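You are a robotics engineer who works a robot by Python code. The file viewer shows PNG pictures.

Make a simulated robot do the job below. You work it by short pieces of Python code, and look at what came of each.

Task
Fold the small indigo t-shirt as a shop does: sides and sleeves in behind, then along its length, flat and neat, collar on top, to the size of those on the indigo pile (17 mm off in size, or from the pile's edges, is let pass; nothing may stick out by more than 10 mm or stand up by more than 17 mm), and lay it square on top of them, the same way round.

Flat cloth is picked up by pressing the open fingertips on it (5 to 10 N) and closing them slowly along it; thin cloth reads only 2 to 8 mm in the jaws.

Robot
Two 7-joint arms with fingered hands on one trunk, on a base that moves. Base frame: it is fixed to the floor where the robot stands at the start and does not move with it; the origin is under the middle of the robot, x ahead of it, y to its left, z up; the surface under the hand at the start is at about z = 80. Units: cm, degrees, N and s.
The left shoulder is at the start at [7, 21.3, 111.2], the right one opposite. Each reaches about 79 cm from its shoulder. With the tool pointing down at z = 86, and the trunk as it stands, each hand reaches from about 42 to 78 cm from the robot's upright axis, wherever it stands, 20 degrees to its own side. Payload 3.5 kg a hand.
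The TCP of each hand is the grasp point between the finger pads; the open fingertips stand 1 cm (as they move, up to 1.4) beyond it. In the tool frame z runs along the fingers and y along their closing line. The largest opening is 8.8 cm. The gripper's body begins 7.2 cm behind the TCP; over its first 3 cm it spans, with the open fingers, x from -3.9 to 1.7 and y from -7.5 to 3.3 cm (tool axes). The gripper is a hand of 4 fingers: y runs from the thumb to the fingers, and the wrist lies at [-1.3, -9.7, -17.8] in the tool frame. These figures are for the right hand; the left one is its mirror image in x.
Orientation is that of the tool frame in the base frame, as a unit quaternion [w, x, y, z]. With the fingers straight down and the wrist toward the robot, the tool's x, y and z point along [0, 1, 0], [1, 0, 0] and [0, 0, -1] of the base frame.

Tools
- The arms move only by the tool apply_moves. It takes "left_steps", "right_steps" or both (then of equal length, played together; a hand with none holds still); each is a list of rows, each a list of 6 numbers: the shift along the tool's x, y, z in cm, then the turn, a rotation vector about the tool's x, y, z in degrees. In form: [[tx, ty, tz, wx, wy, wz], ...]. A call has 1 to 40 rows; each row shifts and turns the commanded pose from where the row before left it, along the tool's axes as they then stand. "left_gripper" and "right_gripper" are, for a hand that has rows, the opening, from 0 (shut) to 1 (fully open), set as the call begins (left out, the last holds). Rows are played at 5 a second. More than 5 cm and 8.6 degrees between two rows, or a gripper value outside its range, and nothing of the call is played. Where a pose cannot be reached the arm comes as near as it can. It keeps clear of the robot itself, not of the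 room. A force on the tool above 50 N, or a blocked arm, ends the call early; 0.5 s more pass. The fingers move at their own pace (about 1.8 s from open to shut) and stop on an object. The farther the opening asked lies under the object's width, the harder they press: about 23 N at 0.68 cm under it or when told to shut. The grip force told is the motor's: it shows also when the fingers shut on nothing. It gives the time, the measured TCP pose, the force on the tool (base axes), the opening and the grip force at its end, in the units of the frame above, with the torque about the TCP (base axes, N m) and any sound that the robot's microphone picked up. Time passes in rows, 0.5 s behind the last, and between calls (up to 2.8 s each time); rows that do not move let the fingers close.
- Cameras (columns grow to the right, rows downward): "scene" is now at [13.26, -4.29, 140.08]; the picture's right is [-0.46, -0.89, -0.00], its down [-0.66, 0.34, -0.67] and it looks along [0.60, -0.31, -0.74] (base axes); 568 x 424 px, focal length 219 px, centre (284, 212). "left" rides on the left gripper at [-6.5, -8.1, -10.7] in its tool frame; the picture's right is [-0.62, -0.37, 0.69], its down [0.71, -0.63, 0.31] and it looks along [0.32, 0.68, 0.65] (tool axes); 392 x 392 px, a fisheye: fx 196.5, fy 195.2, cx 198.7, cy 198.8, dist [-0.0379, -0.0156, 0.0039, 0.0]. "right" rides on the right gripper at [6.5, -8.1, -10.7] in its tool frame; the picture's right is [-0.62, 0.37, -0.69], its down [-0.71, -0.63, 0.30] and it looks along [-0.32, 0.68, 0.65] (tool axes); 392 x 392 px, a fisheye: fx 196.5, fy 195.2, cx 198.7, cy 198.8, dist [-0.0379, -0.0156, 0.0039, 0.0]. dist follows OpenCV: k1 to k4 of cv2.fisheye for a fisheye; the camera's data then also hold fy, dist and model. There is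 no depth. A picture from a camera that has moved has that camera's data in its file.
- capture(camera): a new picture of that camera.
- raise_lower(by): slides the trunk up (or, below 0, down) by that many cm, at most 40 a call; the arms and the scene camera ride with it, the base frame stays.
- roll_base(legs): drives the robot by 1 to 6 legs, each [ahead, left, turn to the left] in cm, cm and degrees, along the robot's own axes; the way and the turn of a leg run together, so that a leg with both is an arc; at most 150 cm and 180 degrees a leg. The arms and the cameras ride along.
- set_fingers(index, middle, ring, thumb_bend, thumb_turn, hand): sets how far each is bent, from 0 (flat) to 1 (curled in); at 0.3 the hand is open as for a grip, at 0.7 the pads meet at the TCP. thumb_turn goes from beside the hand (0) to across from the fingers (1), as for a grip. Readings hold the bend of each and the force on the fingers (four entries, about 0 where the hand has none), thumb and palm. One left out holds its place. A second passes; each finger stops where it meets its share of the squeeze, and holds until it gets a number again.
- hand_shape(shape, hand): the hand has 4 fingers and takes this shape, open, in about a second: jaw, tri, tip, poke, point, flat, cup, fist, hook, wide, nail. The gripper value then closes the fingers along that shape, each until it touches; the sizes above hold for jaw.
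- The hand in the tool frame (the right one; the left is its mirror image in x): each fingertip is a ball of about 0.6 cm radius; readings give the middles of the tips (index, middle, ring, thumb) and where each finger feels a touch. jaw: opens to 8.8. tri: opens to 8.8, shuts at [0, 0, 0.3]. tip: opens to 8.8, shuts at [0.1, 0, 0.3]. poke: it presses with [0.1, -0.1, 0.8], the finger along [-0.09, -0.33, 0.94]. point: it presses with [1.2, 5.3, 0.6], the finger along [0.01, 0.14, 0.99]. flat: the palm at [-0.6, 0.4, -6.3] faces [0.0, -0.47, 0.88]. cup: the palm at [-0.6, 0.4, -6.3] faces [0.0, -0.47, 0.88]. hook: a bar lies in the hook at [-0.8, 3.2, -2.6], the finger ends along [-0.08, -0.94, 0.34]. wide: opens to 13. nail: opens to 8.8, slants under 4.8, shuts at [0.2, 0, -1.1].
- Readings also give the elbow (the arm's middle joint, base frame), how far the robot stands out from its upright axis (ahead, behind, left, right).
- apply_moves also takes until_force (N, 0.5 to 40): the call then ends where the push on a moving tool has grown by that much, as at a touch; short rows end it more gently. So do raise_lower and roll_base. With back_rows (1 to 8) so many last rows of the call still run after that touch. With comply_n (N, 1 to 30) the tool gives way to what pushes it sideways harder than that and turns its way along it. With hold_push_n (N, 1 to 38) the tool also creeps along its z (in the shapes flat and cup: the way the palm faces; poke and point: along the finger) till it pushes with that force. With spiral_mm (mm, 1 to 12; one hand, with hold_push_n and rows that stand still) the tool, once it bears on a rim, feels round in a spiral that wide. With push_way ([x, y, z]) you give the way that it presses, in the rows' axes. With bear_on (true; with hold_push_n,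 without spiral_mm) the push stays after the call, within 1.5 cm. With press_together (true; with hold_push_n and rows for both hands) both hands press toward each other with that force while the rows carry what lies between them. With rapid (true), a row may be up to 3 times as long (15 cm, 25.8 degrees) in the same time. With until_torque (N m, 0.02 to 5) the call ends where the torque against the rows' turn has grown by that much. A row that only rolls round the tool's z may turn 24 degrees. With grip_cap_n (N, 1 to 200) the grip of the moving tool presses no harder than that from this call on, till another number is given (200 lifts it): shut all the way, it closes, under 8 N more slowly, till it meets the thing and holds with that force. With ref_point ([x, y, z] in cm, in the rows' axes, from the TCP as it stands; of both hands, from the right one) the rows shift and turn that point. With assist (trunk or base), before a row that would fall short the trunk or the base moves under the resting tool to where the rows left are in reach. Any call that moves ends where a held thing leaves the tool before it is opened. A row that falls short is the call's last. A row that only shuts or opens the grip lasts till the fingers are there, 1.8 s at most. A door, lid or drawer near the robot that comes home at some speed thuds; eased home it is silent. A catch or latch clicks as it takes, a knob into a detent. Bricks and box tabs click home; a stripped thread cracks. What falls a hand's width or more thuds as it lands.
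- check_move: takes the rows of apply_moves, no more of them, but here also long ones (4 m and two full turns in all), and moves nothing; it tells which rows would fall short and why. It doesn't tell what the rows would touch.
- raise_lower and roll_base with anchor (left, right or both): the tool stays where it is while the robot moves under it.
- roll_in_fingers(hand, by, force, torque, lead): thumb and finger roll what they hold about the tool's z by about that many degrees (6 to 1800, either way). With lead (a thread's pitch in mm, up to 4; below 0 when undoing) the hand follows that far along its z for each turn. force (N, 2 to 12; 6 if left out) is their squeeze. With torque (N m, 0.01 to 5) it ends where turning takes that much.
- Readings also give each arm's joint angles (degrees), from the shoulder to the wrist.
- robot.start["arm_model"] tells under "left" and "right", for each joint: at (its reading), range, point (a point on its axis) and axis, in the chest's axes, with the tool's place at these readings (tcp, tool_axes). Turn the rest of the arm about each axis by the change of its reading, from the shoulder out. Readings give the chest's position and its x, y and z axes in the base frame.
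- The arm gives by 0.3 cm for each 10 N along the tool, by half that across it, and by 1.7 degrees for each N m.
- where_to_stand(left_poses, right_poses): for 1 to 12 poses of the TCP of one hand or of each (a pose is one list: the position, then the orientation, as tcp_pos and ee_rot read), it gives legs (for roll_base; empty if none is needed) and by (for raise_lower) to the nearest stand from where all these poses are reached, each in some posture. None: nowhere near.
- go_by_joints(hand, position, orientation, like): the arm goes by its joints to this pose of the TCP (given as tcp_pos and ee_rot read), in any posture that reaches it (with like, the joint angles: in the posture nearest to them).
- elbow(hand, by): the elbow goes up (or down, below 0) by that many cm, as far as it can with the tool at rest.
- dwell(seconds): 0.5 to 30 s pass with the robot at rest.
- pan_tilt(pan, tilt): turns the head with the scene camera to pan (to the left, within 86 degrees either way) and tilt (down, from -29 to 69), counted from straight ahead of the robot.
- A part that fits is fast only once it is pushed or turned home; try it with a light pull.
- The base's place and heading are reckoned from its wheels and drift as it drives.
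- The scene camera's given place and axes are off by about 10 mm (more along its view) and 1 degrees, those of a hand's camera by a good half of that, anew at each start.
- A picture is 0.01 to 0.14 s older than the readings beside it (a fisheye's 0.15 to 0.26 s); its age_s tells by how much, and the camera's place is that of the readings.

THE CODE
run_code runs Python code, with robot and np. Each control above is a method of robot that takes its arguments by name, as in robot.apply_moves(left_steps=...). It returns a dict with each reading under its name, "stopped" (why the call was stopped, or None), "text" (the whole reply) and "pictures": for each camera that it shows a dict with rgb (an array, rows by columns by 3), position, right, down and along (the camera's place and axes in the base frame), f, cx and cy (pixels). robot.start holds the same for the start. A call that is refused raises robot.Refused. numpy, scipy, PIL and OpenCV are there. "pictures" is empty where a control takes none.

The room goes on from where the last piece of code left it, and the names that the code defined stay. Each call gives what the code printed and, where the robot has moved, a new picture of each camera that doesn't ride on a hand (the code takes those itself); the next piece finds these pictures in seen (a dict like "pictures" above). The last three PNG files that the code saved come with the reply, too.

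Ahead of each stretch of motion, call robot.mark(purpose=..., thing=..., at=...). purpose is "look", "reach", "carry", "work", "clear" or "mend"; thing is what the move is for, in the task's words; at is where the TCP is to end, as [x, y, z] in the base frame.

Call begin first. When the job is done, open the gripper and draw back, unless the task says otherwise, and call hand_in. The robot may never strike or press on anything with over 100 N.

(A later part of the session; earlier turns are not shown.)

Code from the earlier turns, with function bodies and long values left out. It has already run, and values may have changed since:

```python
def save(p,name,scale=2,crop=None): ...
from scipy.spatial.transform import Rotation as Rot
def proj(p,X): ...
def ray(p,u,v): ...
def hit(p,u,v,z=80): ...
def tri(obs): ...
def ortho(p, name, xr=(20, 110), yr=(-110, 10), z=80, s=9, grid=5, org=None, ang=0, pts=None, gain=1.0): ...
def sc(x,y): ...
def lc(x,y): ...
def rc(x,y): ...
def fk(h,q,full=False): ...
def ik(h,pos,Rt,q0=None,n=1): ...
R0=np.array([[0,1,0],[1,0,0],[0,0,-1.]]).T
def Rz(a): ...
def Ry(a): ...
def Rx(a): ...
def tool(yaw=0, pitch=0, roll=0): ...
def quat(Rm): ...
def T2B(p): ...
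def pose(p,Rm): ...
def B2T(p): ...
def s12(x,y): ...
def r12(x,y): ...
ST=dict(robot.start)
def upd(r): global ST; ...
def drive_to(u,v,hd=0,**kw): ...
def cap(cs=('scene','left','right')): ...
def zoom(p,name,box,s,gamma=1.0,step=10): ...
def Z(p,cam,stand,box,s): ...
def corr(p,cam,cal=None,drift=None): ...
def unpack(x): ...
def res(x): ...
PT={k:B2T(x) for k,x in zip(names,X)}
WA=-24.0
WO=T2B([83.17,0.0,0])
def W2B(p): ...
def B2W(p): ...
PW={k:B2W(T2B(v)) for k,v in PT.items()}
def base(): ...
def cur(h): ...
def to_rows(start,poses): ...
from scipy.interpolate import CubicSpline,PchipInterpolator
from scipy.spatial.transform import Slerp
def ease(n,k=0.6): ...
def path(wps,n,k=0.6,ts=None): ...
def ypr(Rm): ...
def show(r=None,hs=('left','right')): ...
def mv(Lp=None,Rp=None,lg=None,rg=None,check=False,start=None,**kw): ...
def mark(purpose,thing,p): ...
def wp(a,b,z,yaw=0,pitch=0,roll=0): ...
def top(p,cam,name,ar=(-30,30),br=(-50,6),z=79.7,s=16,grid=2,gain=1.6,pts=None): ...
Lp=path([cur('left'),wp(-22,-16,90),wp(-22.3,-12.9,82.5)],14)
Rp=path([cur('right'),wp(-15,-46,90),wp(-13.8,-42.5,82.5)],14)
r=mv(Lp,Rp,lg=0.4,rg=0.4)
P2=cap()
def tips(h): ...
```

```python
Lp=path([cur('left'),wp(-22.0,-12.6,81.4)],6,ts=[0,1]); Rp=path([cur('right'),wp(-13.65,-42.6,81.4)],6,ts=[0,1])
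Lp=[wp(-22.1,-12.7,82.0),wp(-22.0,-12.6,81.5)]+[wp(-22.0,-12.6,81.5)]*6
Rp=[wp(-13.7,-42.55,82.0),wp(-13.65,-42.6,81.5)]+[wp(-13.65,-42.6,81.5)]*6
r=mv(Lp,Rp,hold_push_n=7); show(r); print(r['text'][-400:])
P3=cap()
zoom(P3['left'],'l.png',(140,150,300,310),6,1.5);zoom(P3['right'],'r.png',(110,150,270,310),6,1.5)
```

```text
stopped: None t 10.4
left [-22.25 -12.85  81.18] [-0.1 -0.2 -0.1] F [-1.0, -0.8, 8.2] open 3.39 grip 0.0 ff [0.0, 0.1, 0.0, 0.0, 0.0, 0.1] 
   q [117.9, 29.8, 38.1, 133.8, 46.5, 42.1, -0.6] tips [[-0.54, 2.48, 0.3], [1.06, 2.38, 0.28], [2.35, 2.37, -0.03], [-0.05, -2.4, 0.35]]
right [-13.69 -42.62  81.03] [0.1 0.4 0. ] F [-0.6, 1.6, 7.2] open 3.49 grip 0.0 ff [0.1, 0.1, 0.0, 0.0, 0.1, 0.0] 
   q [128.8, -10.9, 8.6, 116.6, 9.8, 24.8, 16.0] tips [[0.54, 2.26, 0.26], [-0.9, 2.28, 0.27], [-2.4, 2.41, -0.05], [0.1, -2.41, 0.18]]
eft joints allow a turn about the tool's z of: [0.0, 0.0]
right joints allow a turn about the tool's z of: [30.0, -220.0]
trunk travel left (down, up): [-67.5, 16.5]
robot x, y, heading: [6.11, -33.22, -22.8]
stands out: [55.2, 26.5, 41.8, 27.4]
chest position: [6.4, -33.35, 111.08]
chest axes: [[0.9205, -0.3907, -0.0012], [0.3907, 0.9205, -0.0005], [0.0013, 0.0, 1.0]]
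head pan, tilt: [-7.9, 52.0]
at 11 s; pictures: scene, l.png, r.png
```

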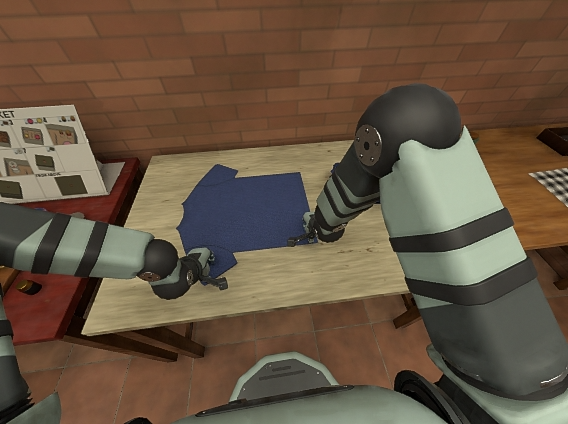

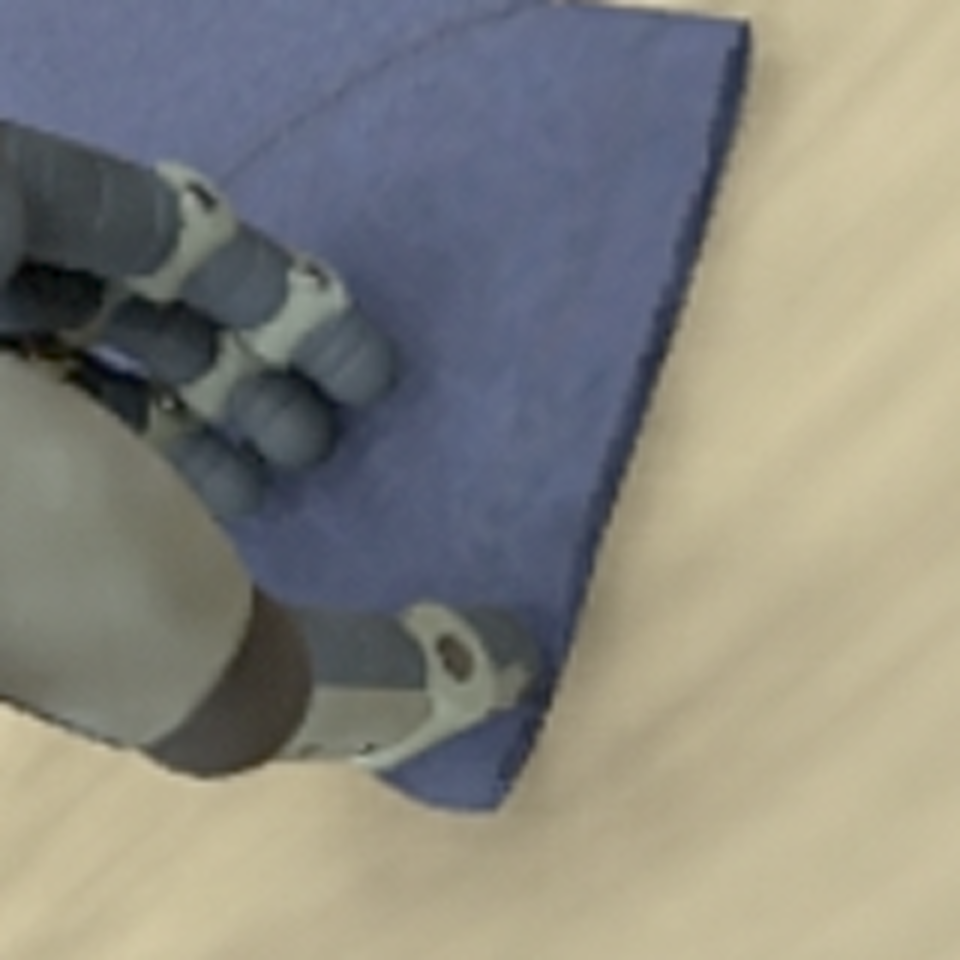

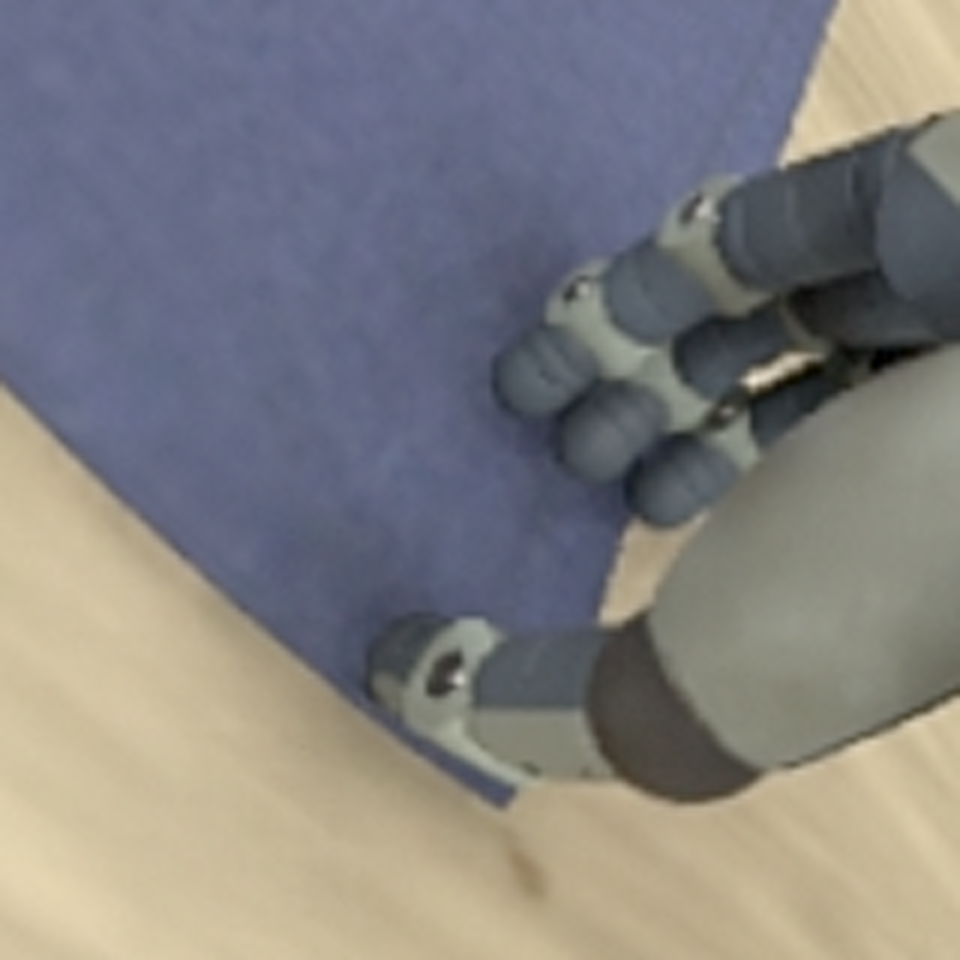

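```python
print(r['text'])
top(P3['left'],'left','l.png',ar=(-32,-10),br=(-26,-4),z=80.2,s=40,grid=2,pts=tips('left'));
top(P3['right'],'right','r.png',ar=(-24,-2),br=(-52,-30),z=80.2,s=40,grid=2,pts=tips('right'));
```

```text
time_s: 10.4
left_tcp_pos: [51.29, -34.52, 81.18]
left_ee_rot: [-0.001, 0.839, 0.544, -0.002]
left_ft_force: [-1.0, -0.8, 8.2]
left_mean force: [-1.02, -0.04, 8.36]
left_wrist_torque: [0.05, 0.16, 0.06]
left_opening: 3.39
left_finger_force: 0.0
left_shape: jaw
left_bend: [0.54, 0.53, 0.54, 0.57, 1.0]
left_finger forces: [0.0, 0.1, 0.0, 0.0, 0.0, 0.1]
left_fingertips: [[-0.54, 2.48, 0.3], [1.06, 2.38, 0.28], [2.35, 2.37, -0.03], [-0.05, -2.4, 0.35]]
left_joint angles: [117.9, 29.8, 38.1, 133.8, 46.5, 42.1, -0.6]
left_elbow: [48.64, -14.12, 121.5]
right_tcp_pos: [47.0, -65.2, 81.03]
right_ee_rot: [0.003, 0.838, 0.545, 0.002]
right_ft_force: [-0.6, 1.6, 7.2]
right_mean force: [-0.43, 0.96, 7.71]
right_wrist_torque: [-0.04, -0.12, 0.02]
right_opening: 3.49
right_finger_force: 0.0
right_shape: jaw
right_bend: [0.54, 0.55, 0.54, 0.54, 1.0]
right_finger forces: [0.1, 0.1, 0.0, 0.0, 0.1, 0.0]
right_fingertips: [[0.54, 2.26, 0.26], [-0.9, 2.28, 0.27], [-2.4, 2.41, -0.05], [0.1, -2.41, 0.18]]
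right_joint angles: [128.8, -10.9, 8.6, 116.6, 9.8, 24.8, 16.0]
right_elbow: [29.09, -59.57, 126.84]
left joints allow a turn about the tool's z of: [0.0, 0.0]
right joints allow a turn about the tool's z of: [30.0, -220.0]
trunk travel left (down, up): [-67.5, 16.5]
robot x, y, heading: [6.11, -33.22, -22.8]
stands out: [55.2, 26.5, 41.8, 27.4]
chest position: [6.4, -33.35, 111.08]
chest axes: [[0.9205, -0.3907, -0.0012], [0.3907, 0.9205, -0.0005], [0.0013, 0.0, 1.0]]
head pan, tilt: [-7.9, 52.0]
at 11 s; pictures: l.png, r.png
```

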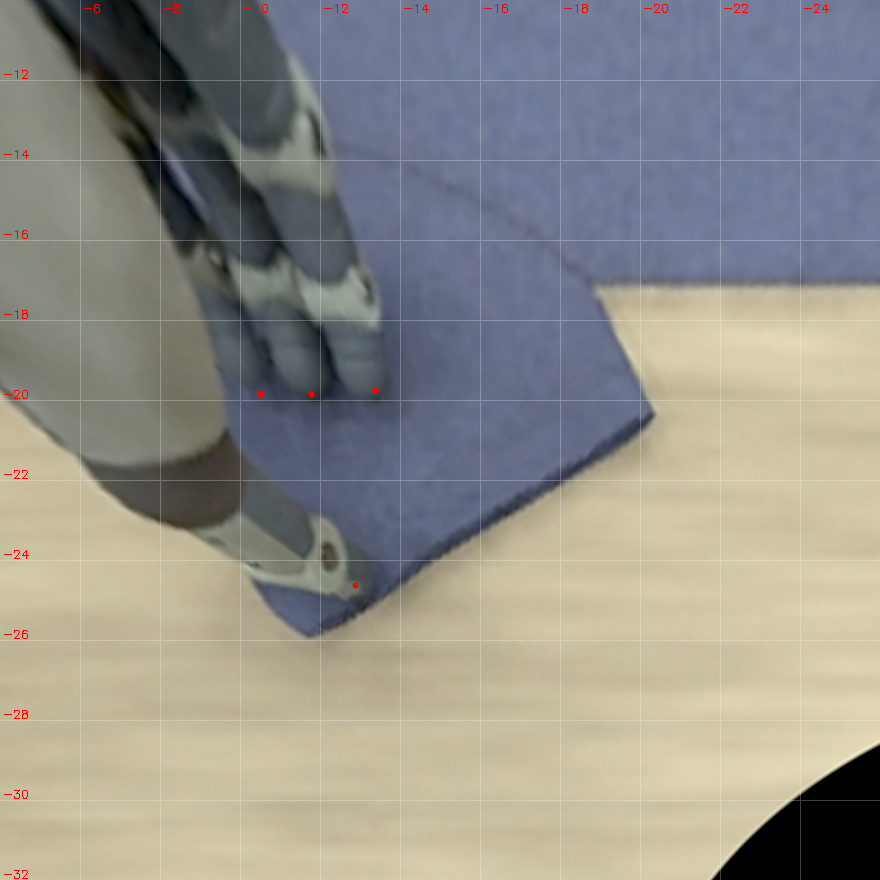

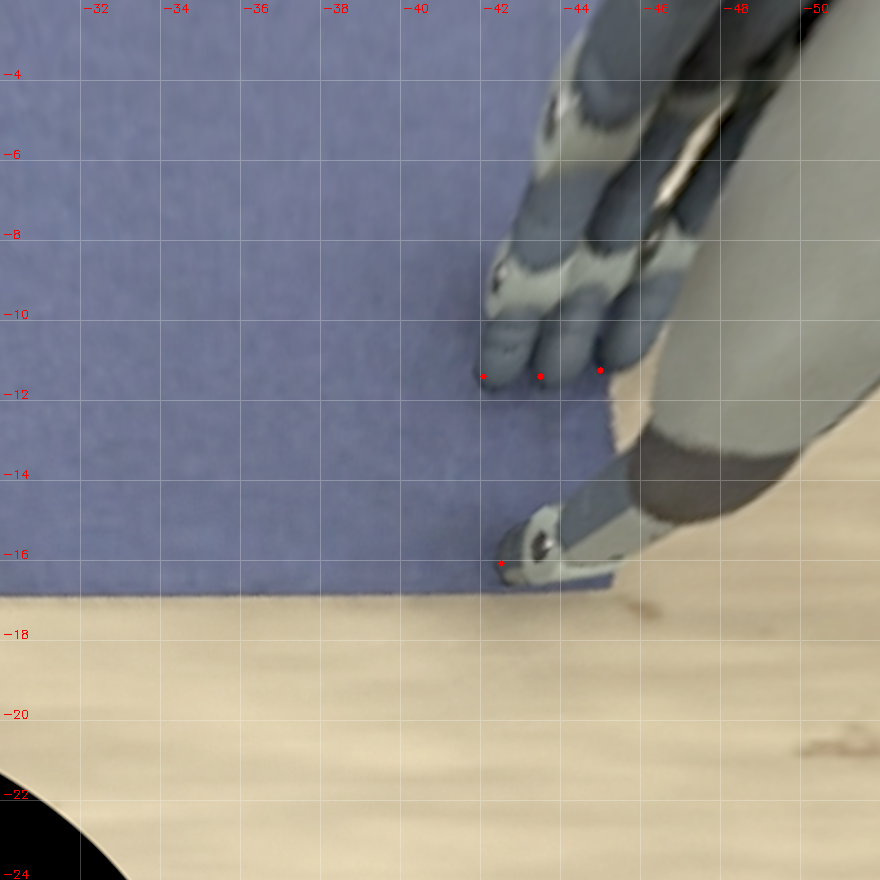

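```python
mark('work','near side of the t-shirt',[-21,-12.9,81.1])
rows=[[0,0.26,0,0,0,0]]*5+[[0]*6]*3
r=upd(robot.apply_moves(left_steps=rows,right_steps=rows,left_gripper=0,right_gripper=0,hold_push_n=7,grip_cap_n=7)); show(r)
P4=cap()
zoom(P4['left'],'l.png',(140,150,300,310),6,1.5);zoom(P4['right'],'r.png',(110,150,270,310),6,1.5)
```

```text
stopped: None t 12.7
left [-20.86 -12.63  81.16] [-0.1  0.2 -0.1] F [-1.7, 0.3, 8.1] open 0.0 grip 7.1 ff [0.0, 0.1, 0.0, 0.0, 0.0, 0.1] 
   q [117.9, 30.3, 38.2, 131.4, 44.9, 40.7, -3.5] tips [[-0.57, 0.13, 0.28], [1.0, 0.23, 0.41], [2.28, -0.23, 0.03], [-0.05, -0.89, 0.37]]
right [-12.2  -42.5   81.22] [0.  0.4 0. ] F [1.2, -0.8, 7.2] open 0.0 grip 6.4 ff [0.0, 0.0, 0.1, 0.0, 0.0, 0.0] 
   q [128.1, -10.4, 8.0, 113.5, 9.2, 22.5, 14.8] tips [[0.6, 0.28, 0.34], [-0.99, 0.2, 0.38], [-2.3, -0.23, 0.0], [-0.02, -0.89, 0.35]]
at 13 s; pictures: scene, l.png, r.png
```

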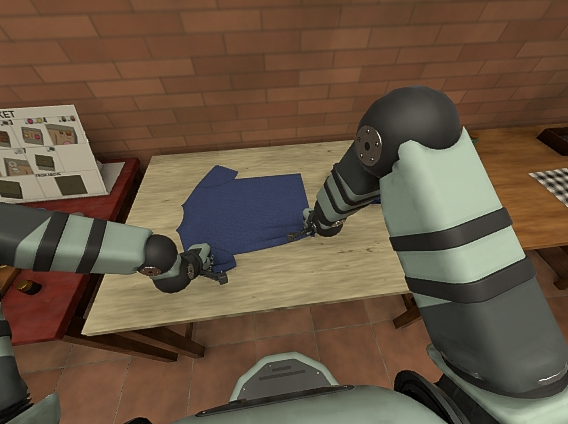

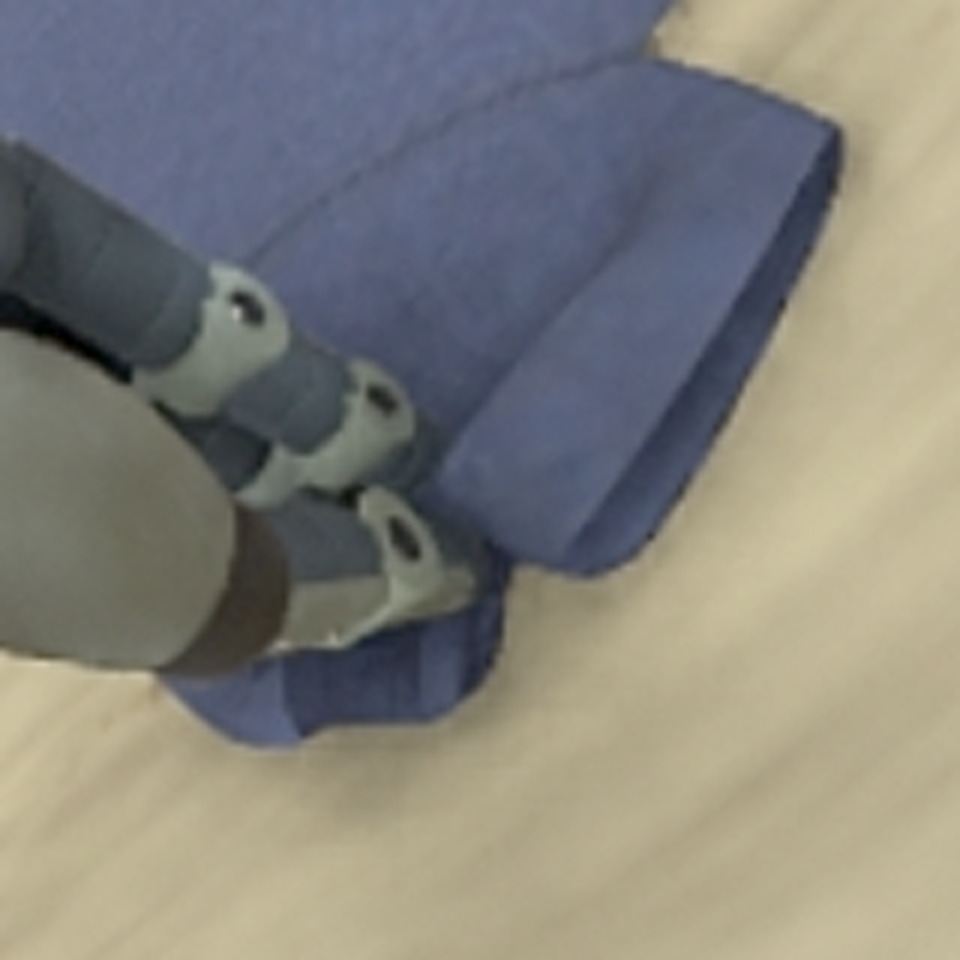

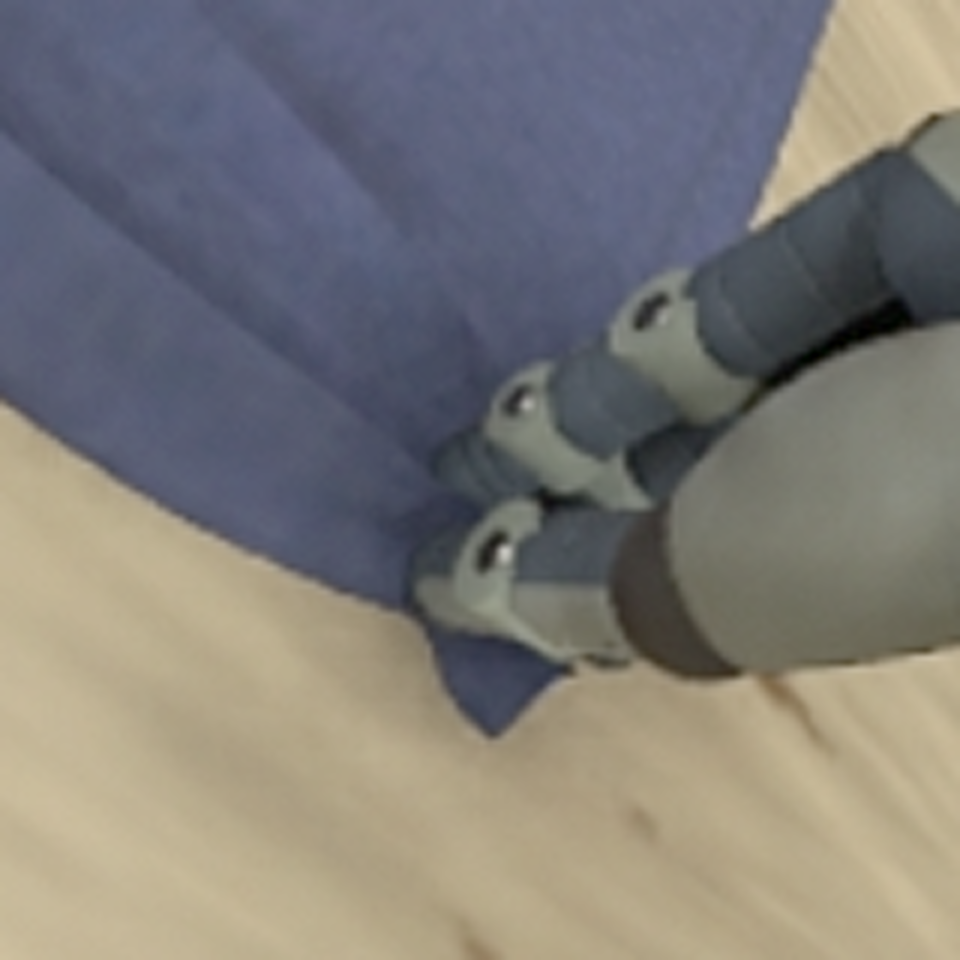

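```python
Lp=path([cur('left'),wp(-20.3,-12.7,84.6)],5); Rp=path([cur('right'),wp(-12.0,-42.5,83.6)],5)
r=mv(Lp,Rp,lg=0,rg=0,grip_cap_n=200); show(r)
P5=cap()
zoom(P5['left'],'l.png',(120,110,320,310),5,1.5);zoom(P5['right'],'r.png',(90,110,290,310),5,1.5)
```

```text
stopped: None t 15.0
left [-20.26 -12.76  84.21] [-0.1  0.1 -0.1] F [0.4, -0.4, -1.1] open 0.0 grip 23.0 ff [0.0, 0.1, 0.0, 0.0, 0.0, 0.0] 
   q [124.0, 30.5, 39.5, 133.2, 47.7, 35.2, -1.0] tips [[-0.55, 0.29, 0.47], [0.93, 0.21, 0.37], [2.28, -0.23, 0.03], [-0.03, -0.77, 0.22]]
right [-12.01 -42.51  83.22] [ 0.1 -0.6 -0. ] F [-0.1, 0.2, 0.6] open 0.0 grip 23.2 ff [0.1, 0.0, 0.0, 0.0, 0.1, 0.1] 
   q [132.1, -9.8, 8.6, 114.7, 8.6, 18.8, 14.1] tips [[0.57, 0.53, 0.45], [-1.13, 0.21, 0.43], [-2.3, -0.23, 0.0], [-0.01, -0.32, 0.25]]
at 15 s; pictures: scene, l.png, r.png
```

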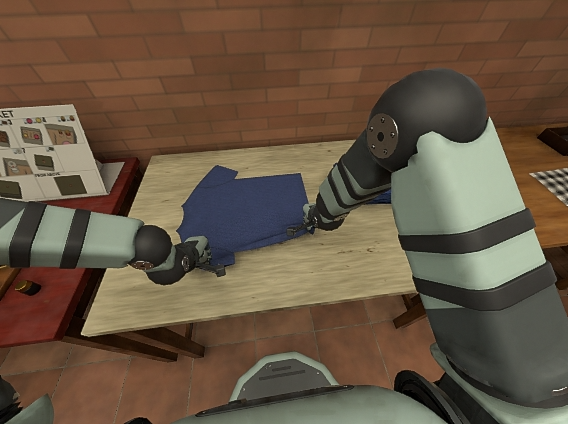

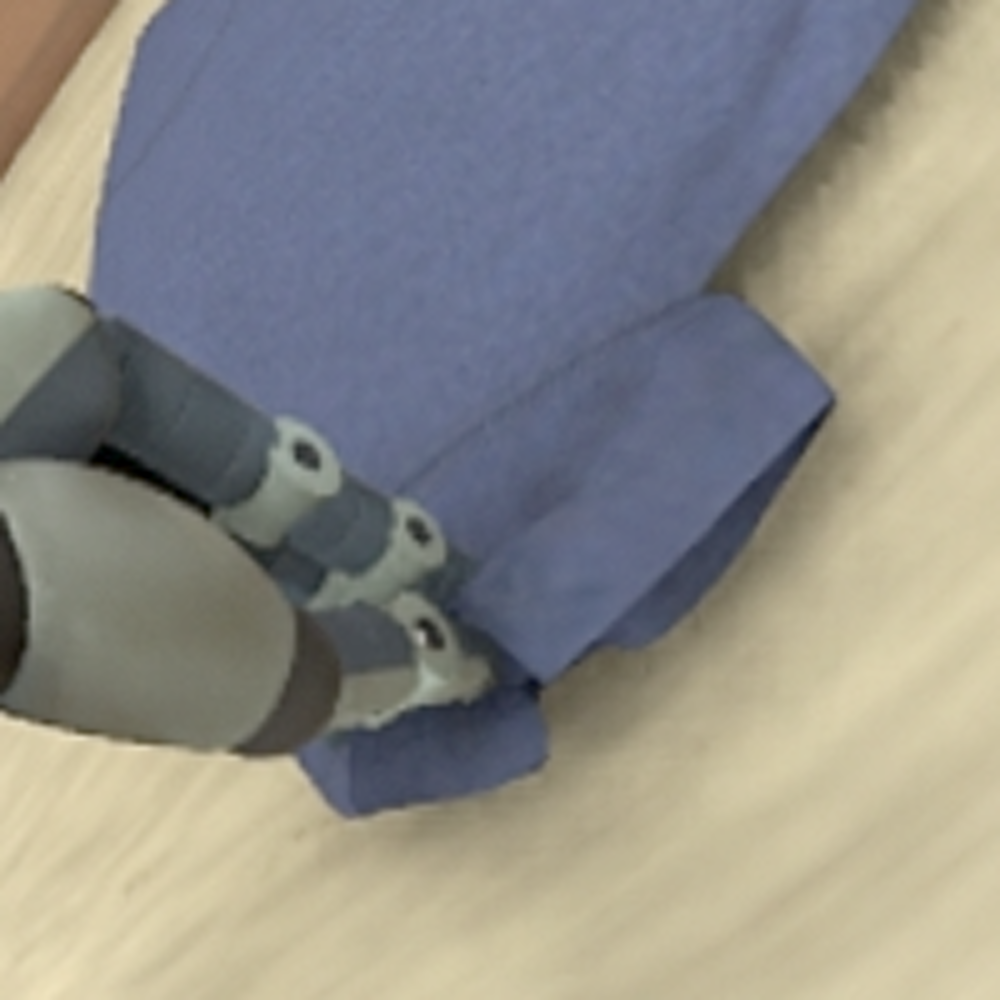

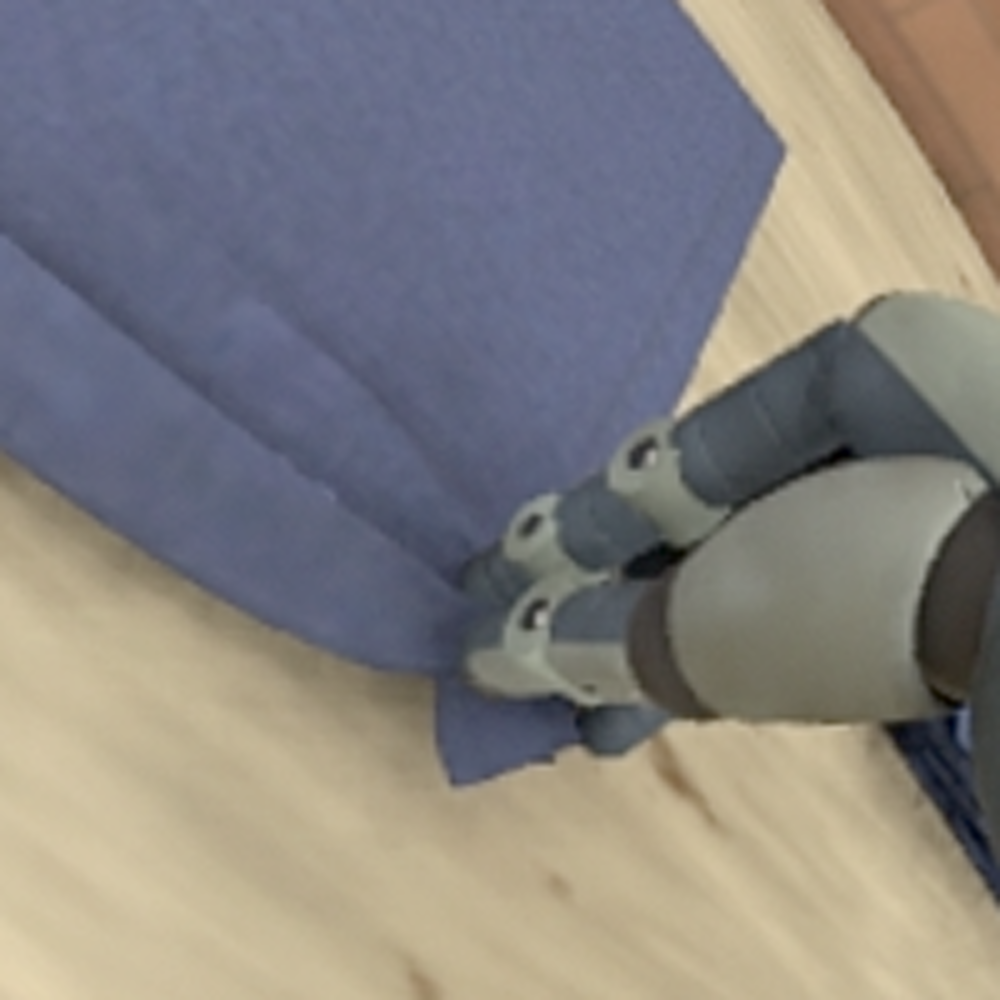

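```python
zoom(P5['scene'],'s.png',(165,150,345,300),7,1.6)
for pit in [0,-20,-35,-50,-65]:
    Lp=path([cur('left'),wp(-10,-12.7,89,0,pit/2),wp(3,-12.7,82.5,0,pit)],14); Rp=path([cur('right'),wp(-9,-42.5,84.5,0,pit/2),wp(-5,-42.5,82.5,0,pit)],14)
    print(pit,mv(Lp,Rp,check=True)['text'][:500])
```

```text
0 every row is in reach
left fingertips at the last pose, as now bent (base frame): [[74.4, -45.1, 82.2], [75.0, -43.7, 82.2], [75.2, -42.3, 82.5], [73.9, -44.2, 82.3]]
right fingertips at the last pose, as now bent (base frame): [[55.5, -68.3, 82.1], [54.5, -69.7, 82.1], [53.7, -70.6, 82.5], [54.5, -68.5, 82.2]]
-20 every row is in reach
left fingertips at the last pose, as now bent (base frame): [[74.3, -45.0, 82.2], [74.9, -43.7, 82.2], [75.2, -42.3, 82.6], [73.9, -44.2, 82.5]]
right fingertips at the last pose, as now bent (base frame): [[55.3, -68.2, 81.9], [54.4, -69.6, 82.0], [53.7, -70.6, 82.5], [54.4, -68.5, 82.3]]
-35 left hand would fall short: row 12, 13, 14 (row 12: the arm is stretched; short by 0.5 cm and 1.0 degrees; no clear posture reaches the last pose from here; it does with the base 10.0 cm ahead and 0.0 to the left; it does with the tool turned by [-12.0, -27.0, 0.0] degrees about the base axes; with assist the robot looks for a place from which the rows are in reach)
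left fingertips at the last pose, as now bent (base frame): [[74.1, -45.0, 82.2], [74.8, -43.6, 82.2], [75.2, -42.3, 82.7], [73.8, 
-50 left hand would fall short: row 11, 12, 13, 14 (row 11: the arm is stretched; short by 1.8 cm and 3.0 degrees; no clear posture reaches the last pose from here; it does with the base 20.0 cm ahead and 0.0 to the left; with assist the robot looks for a place from which the rows are in reach)
left fingertips at the last pose, as now bent (base frame): [[74.0, -44.9, 82.2], [74.7, -43.6, 82.2], [75.2, -42.3, 82.7], [73.9, -44.2, 82.9]]
right fingertips at the last pose, as now bent (base frame): [[
-65 left hand would fall short: row 10, 11, 12, 13, 14 (row 10: the arm is stretched; short by 2.0 cm and 4.0 degrees; no clear posture reaches the last pose from here; it does with the base 20.0 cm ahead and 0.0 to the left; with assist the robot looks for a place from which the rows are in reach)
right hand would fall short: row 11, 12, 13, 14 (row 11: the arm is stretched; short by 0.4 cm and 2.0 degrees; no clear posture reaches the last pose from here; it does with the base 10.0 cm ahead and 0.
at 18 s; pictures: scene, s.png
```

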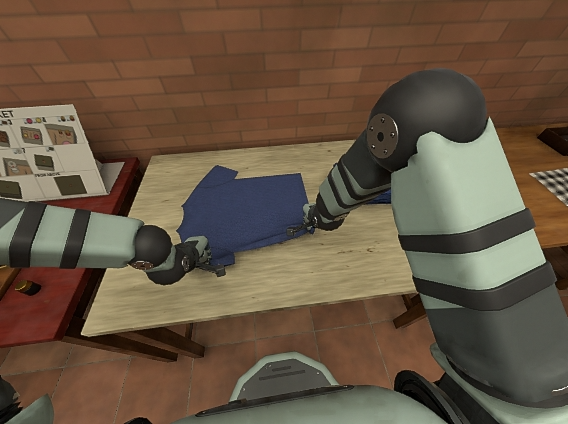

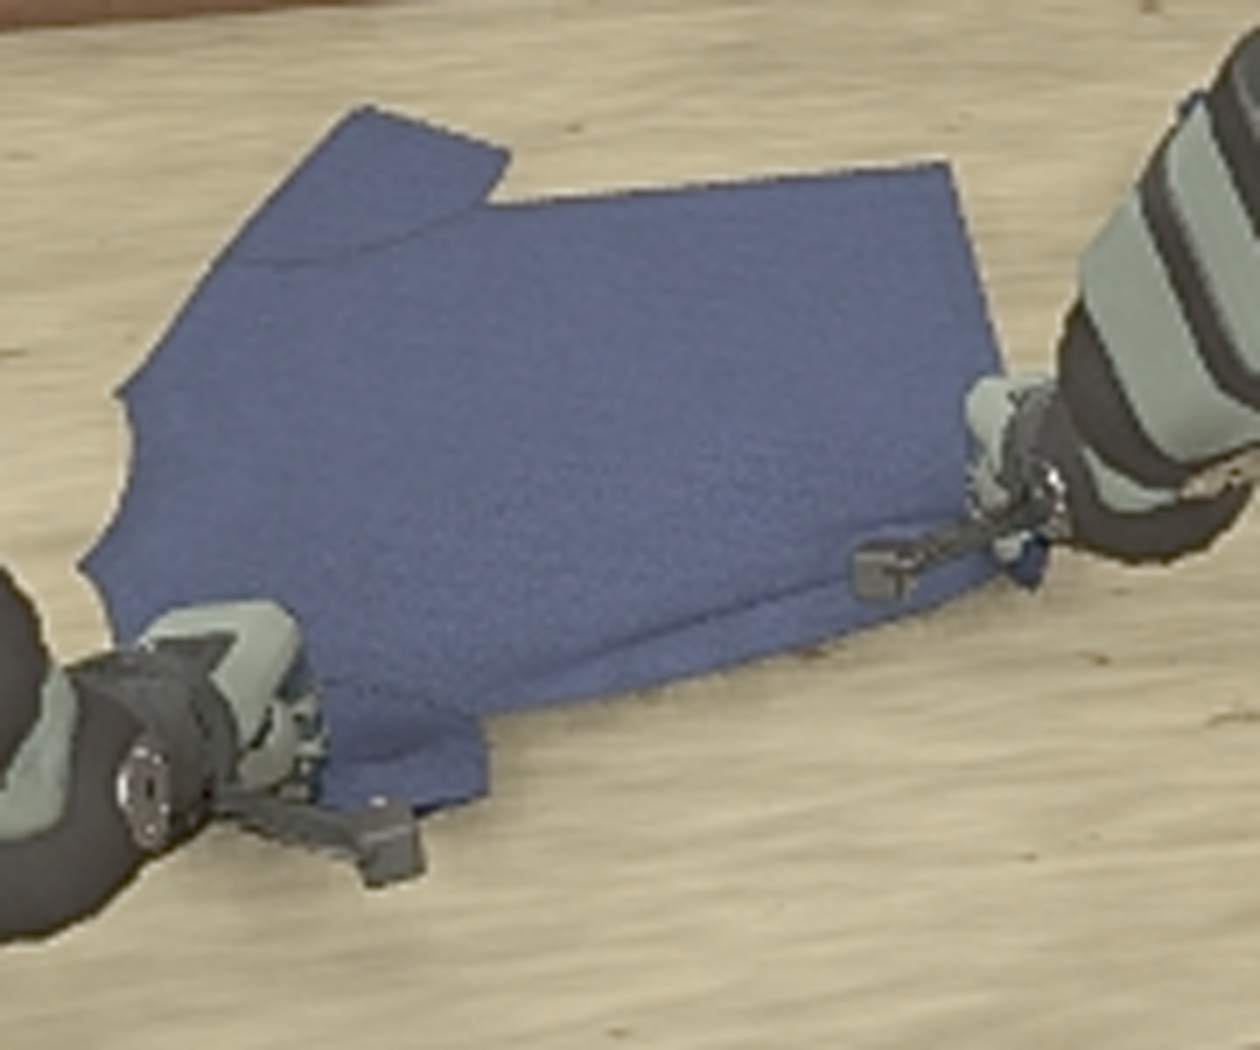

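```python
mark('work','near side of the t-shirt',[3,-12.7,82.3])
Lp=path([cur('left'),wp(-16,-12.5,88.5,0,-5),wp(-9,-12.4,90.3,0,-12),wp(-4,-12.4,89,0,-17)],12)
Rp=path([cur('right'),wp(-11,-42.6,84.0,0,-10),wp(-9,-42.7,84.4,0,-20),wp(-7,-42.7,84.2,0,-28)],12)
r=mv(Lp,Rp); show(r)
P6=cap()
def views(P,g=1.6):
    zoom(P['scene'],'s.png',(165,150,345,300),6,g)
    zoom(P['left'],'l.png',(110,30,392,330),3.4,g);zoom(P['right'],'r.png',(0,30,282,330),3.4,g)
views(P6)
```

```text
stopped: None t 22.2
left [ -3.95 -12.36  89.  ] [  0.3 -17.1   0.2] F [0.2, 0.3, -1.0] open 0.0 grip 22.6 ff [0.0, 0.1, 0.2, 0.1, 0.0, 0.0] 
   q [118.3, 16.5, 41.7, 75.3, 46.3, -18.3, -28.1] tips [[-0.55, 0.29, 0.47], [0.93, 0.21, 0.37], [2.28, -0.23, 0.03], [0.04, -0.67, 0.31]]
right [ -7.14 -42.81  84.16] [ -0.1 -27.9   0. ] F [0.0, 0.4, 0.1] open 0.0 grip 23.8 ff [0.0, 0.0, 0.1, 0.1, 0.0, 0.0] 
   q [121.4, -5.6, 5.7, 77.7, 4.0, -34.2, 6.1] tips [[0.57, 0.53, 0.45], [-1.13, 0.21, 0.43], [-2.3, -0.23, 0.0], [-0.01, -0.32, 0.25]]
at 23 s; pictures: scene, s.png, l.png, r.png
```

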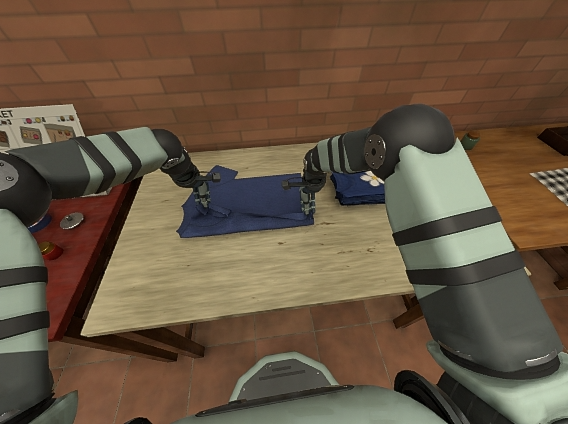

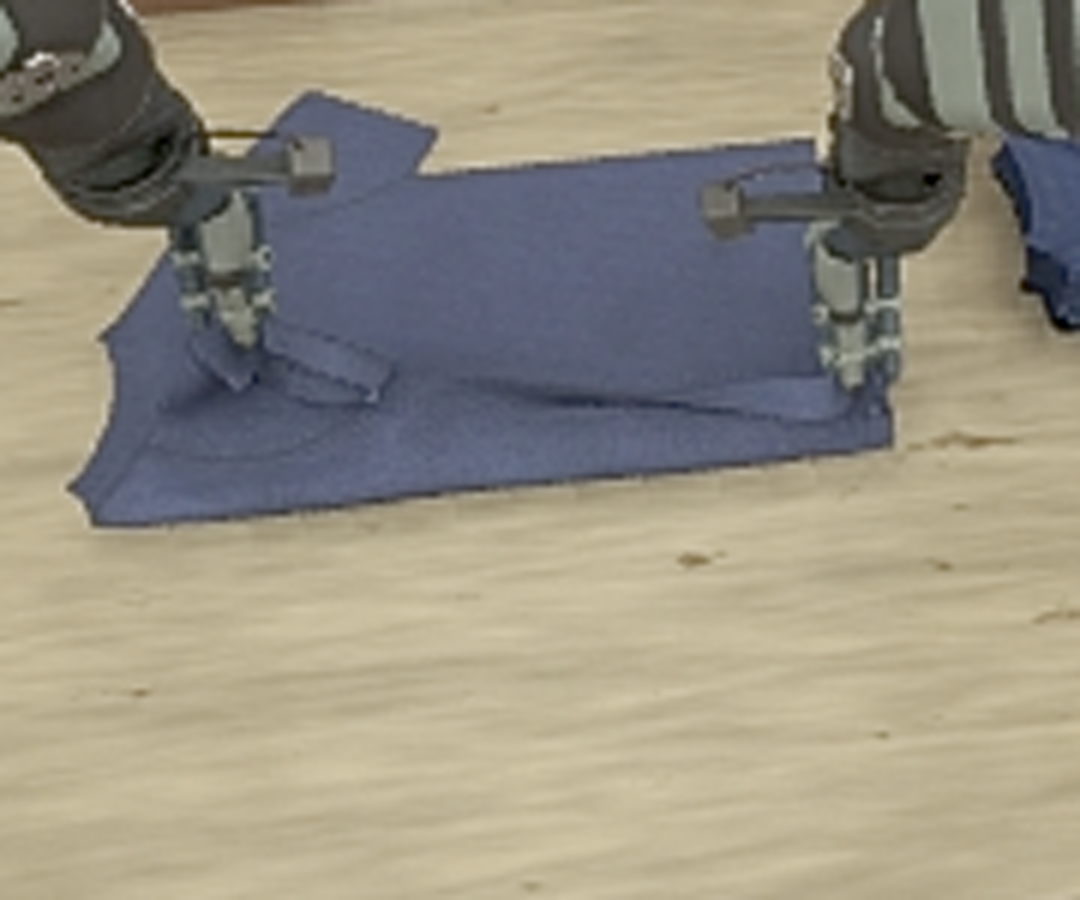

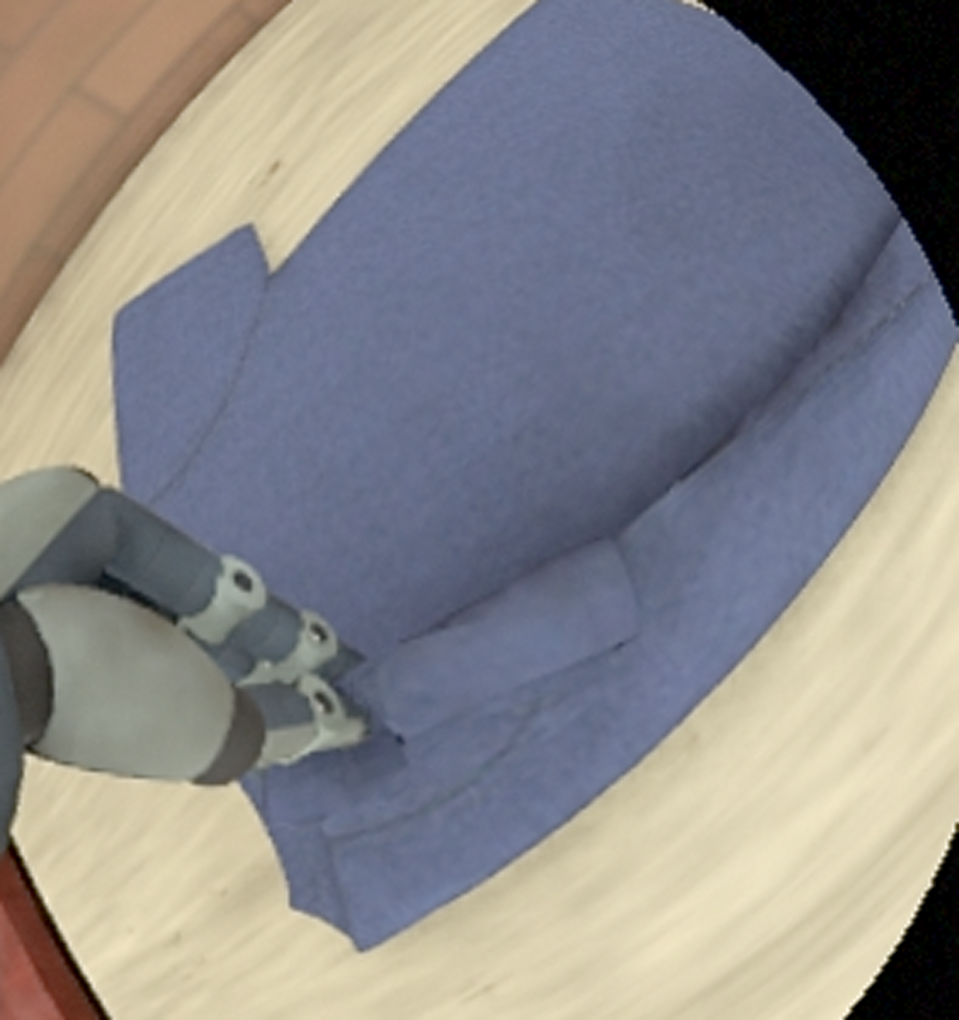

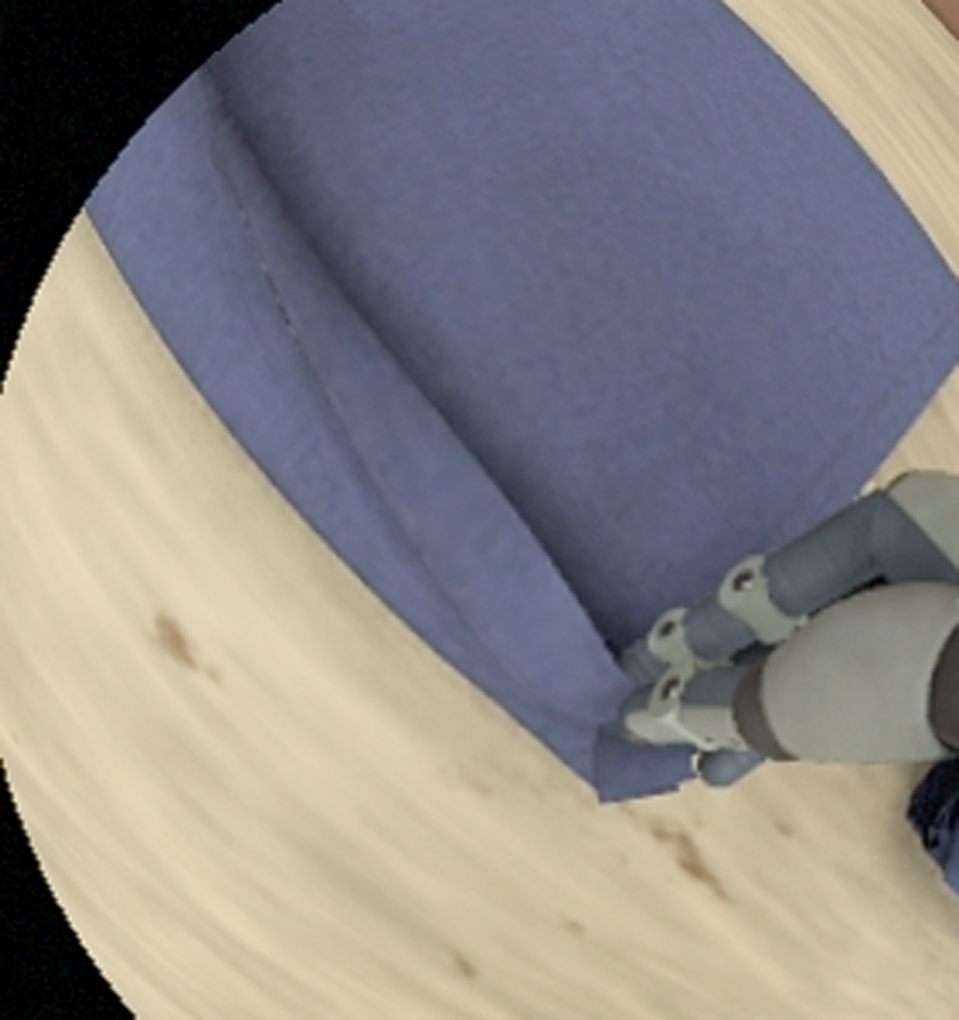

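```python
OUT=[PW[k] for k in ['nsl_top','nsl_bot','npit','nneck','fneck','fsl_top','fsl_bot','fpit','nhem','fhem','knot1','knot2','knot3']]
top(P6['scene'],'scene','s.png',ar=(-22,30),br=(-52,6),z=80.0,s=18,pts=OUT);
top(P6['left'],'left','l.png',ar=(-22,30),br=(-52,6),z=80.0,s=18,pts=OUT);
top(P6['right'],'right','r.png',ar=(-22,30),br=(-52,6),z=80.0,s=18,pts=OUT);
```

```text
at 23 s; pictures: s.png, l.png, r.png
```

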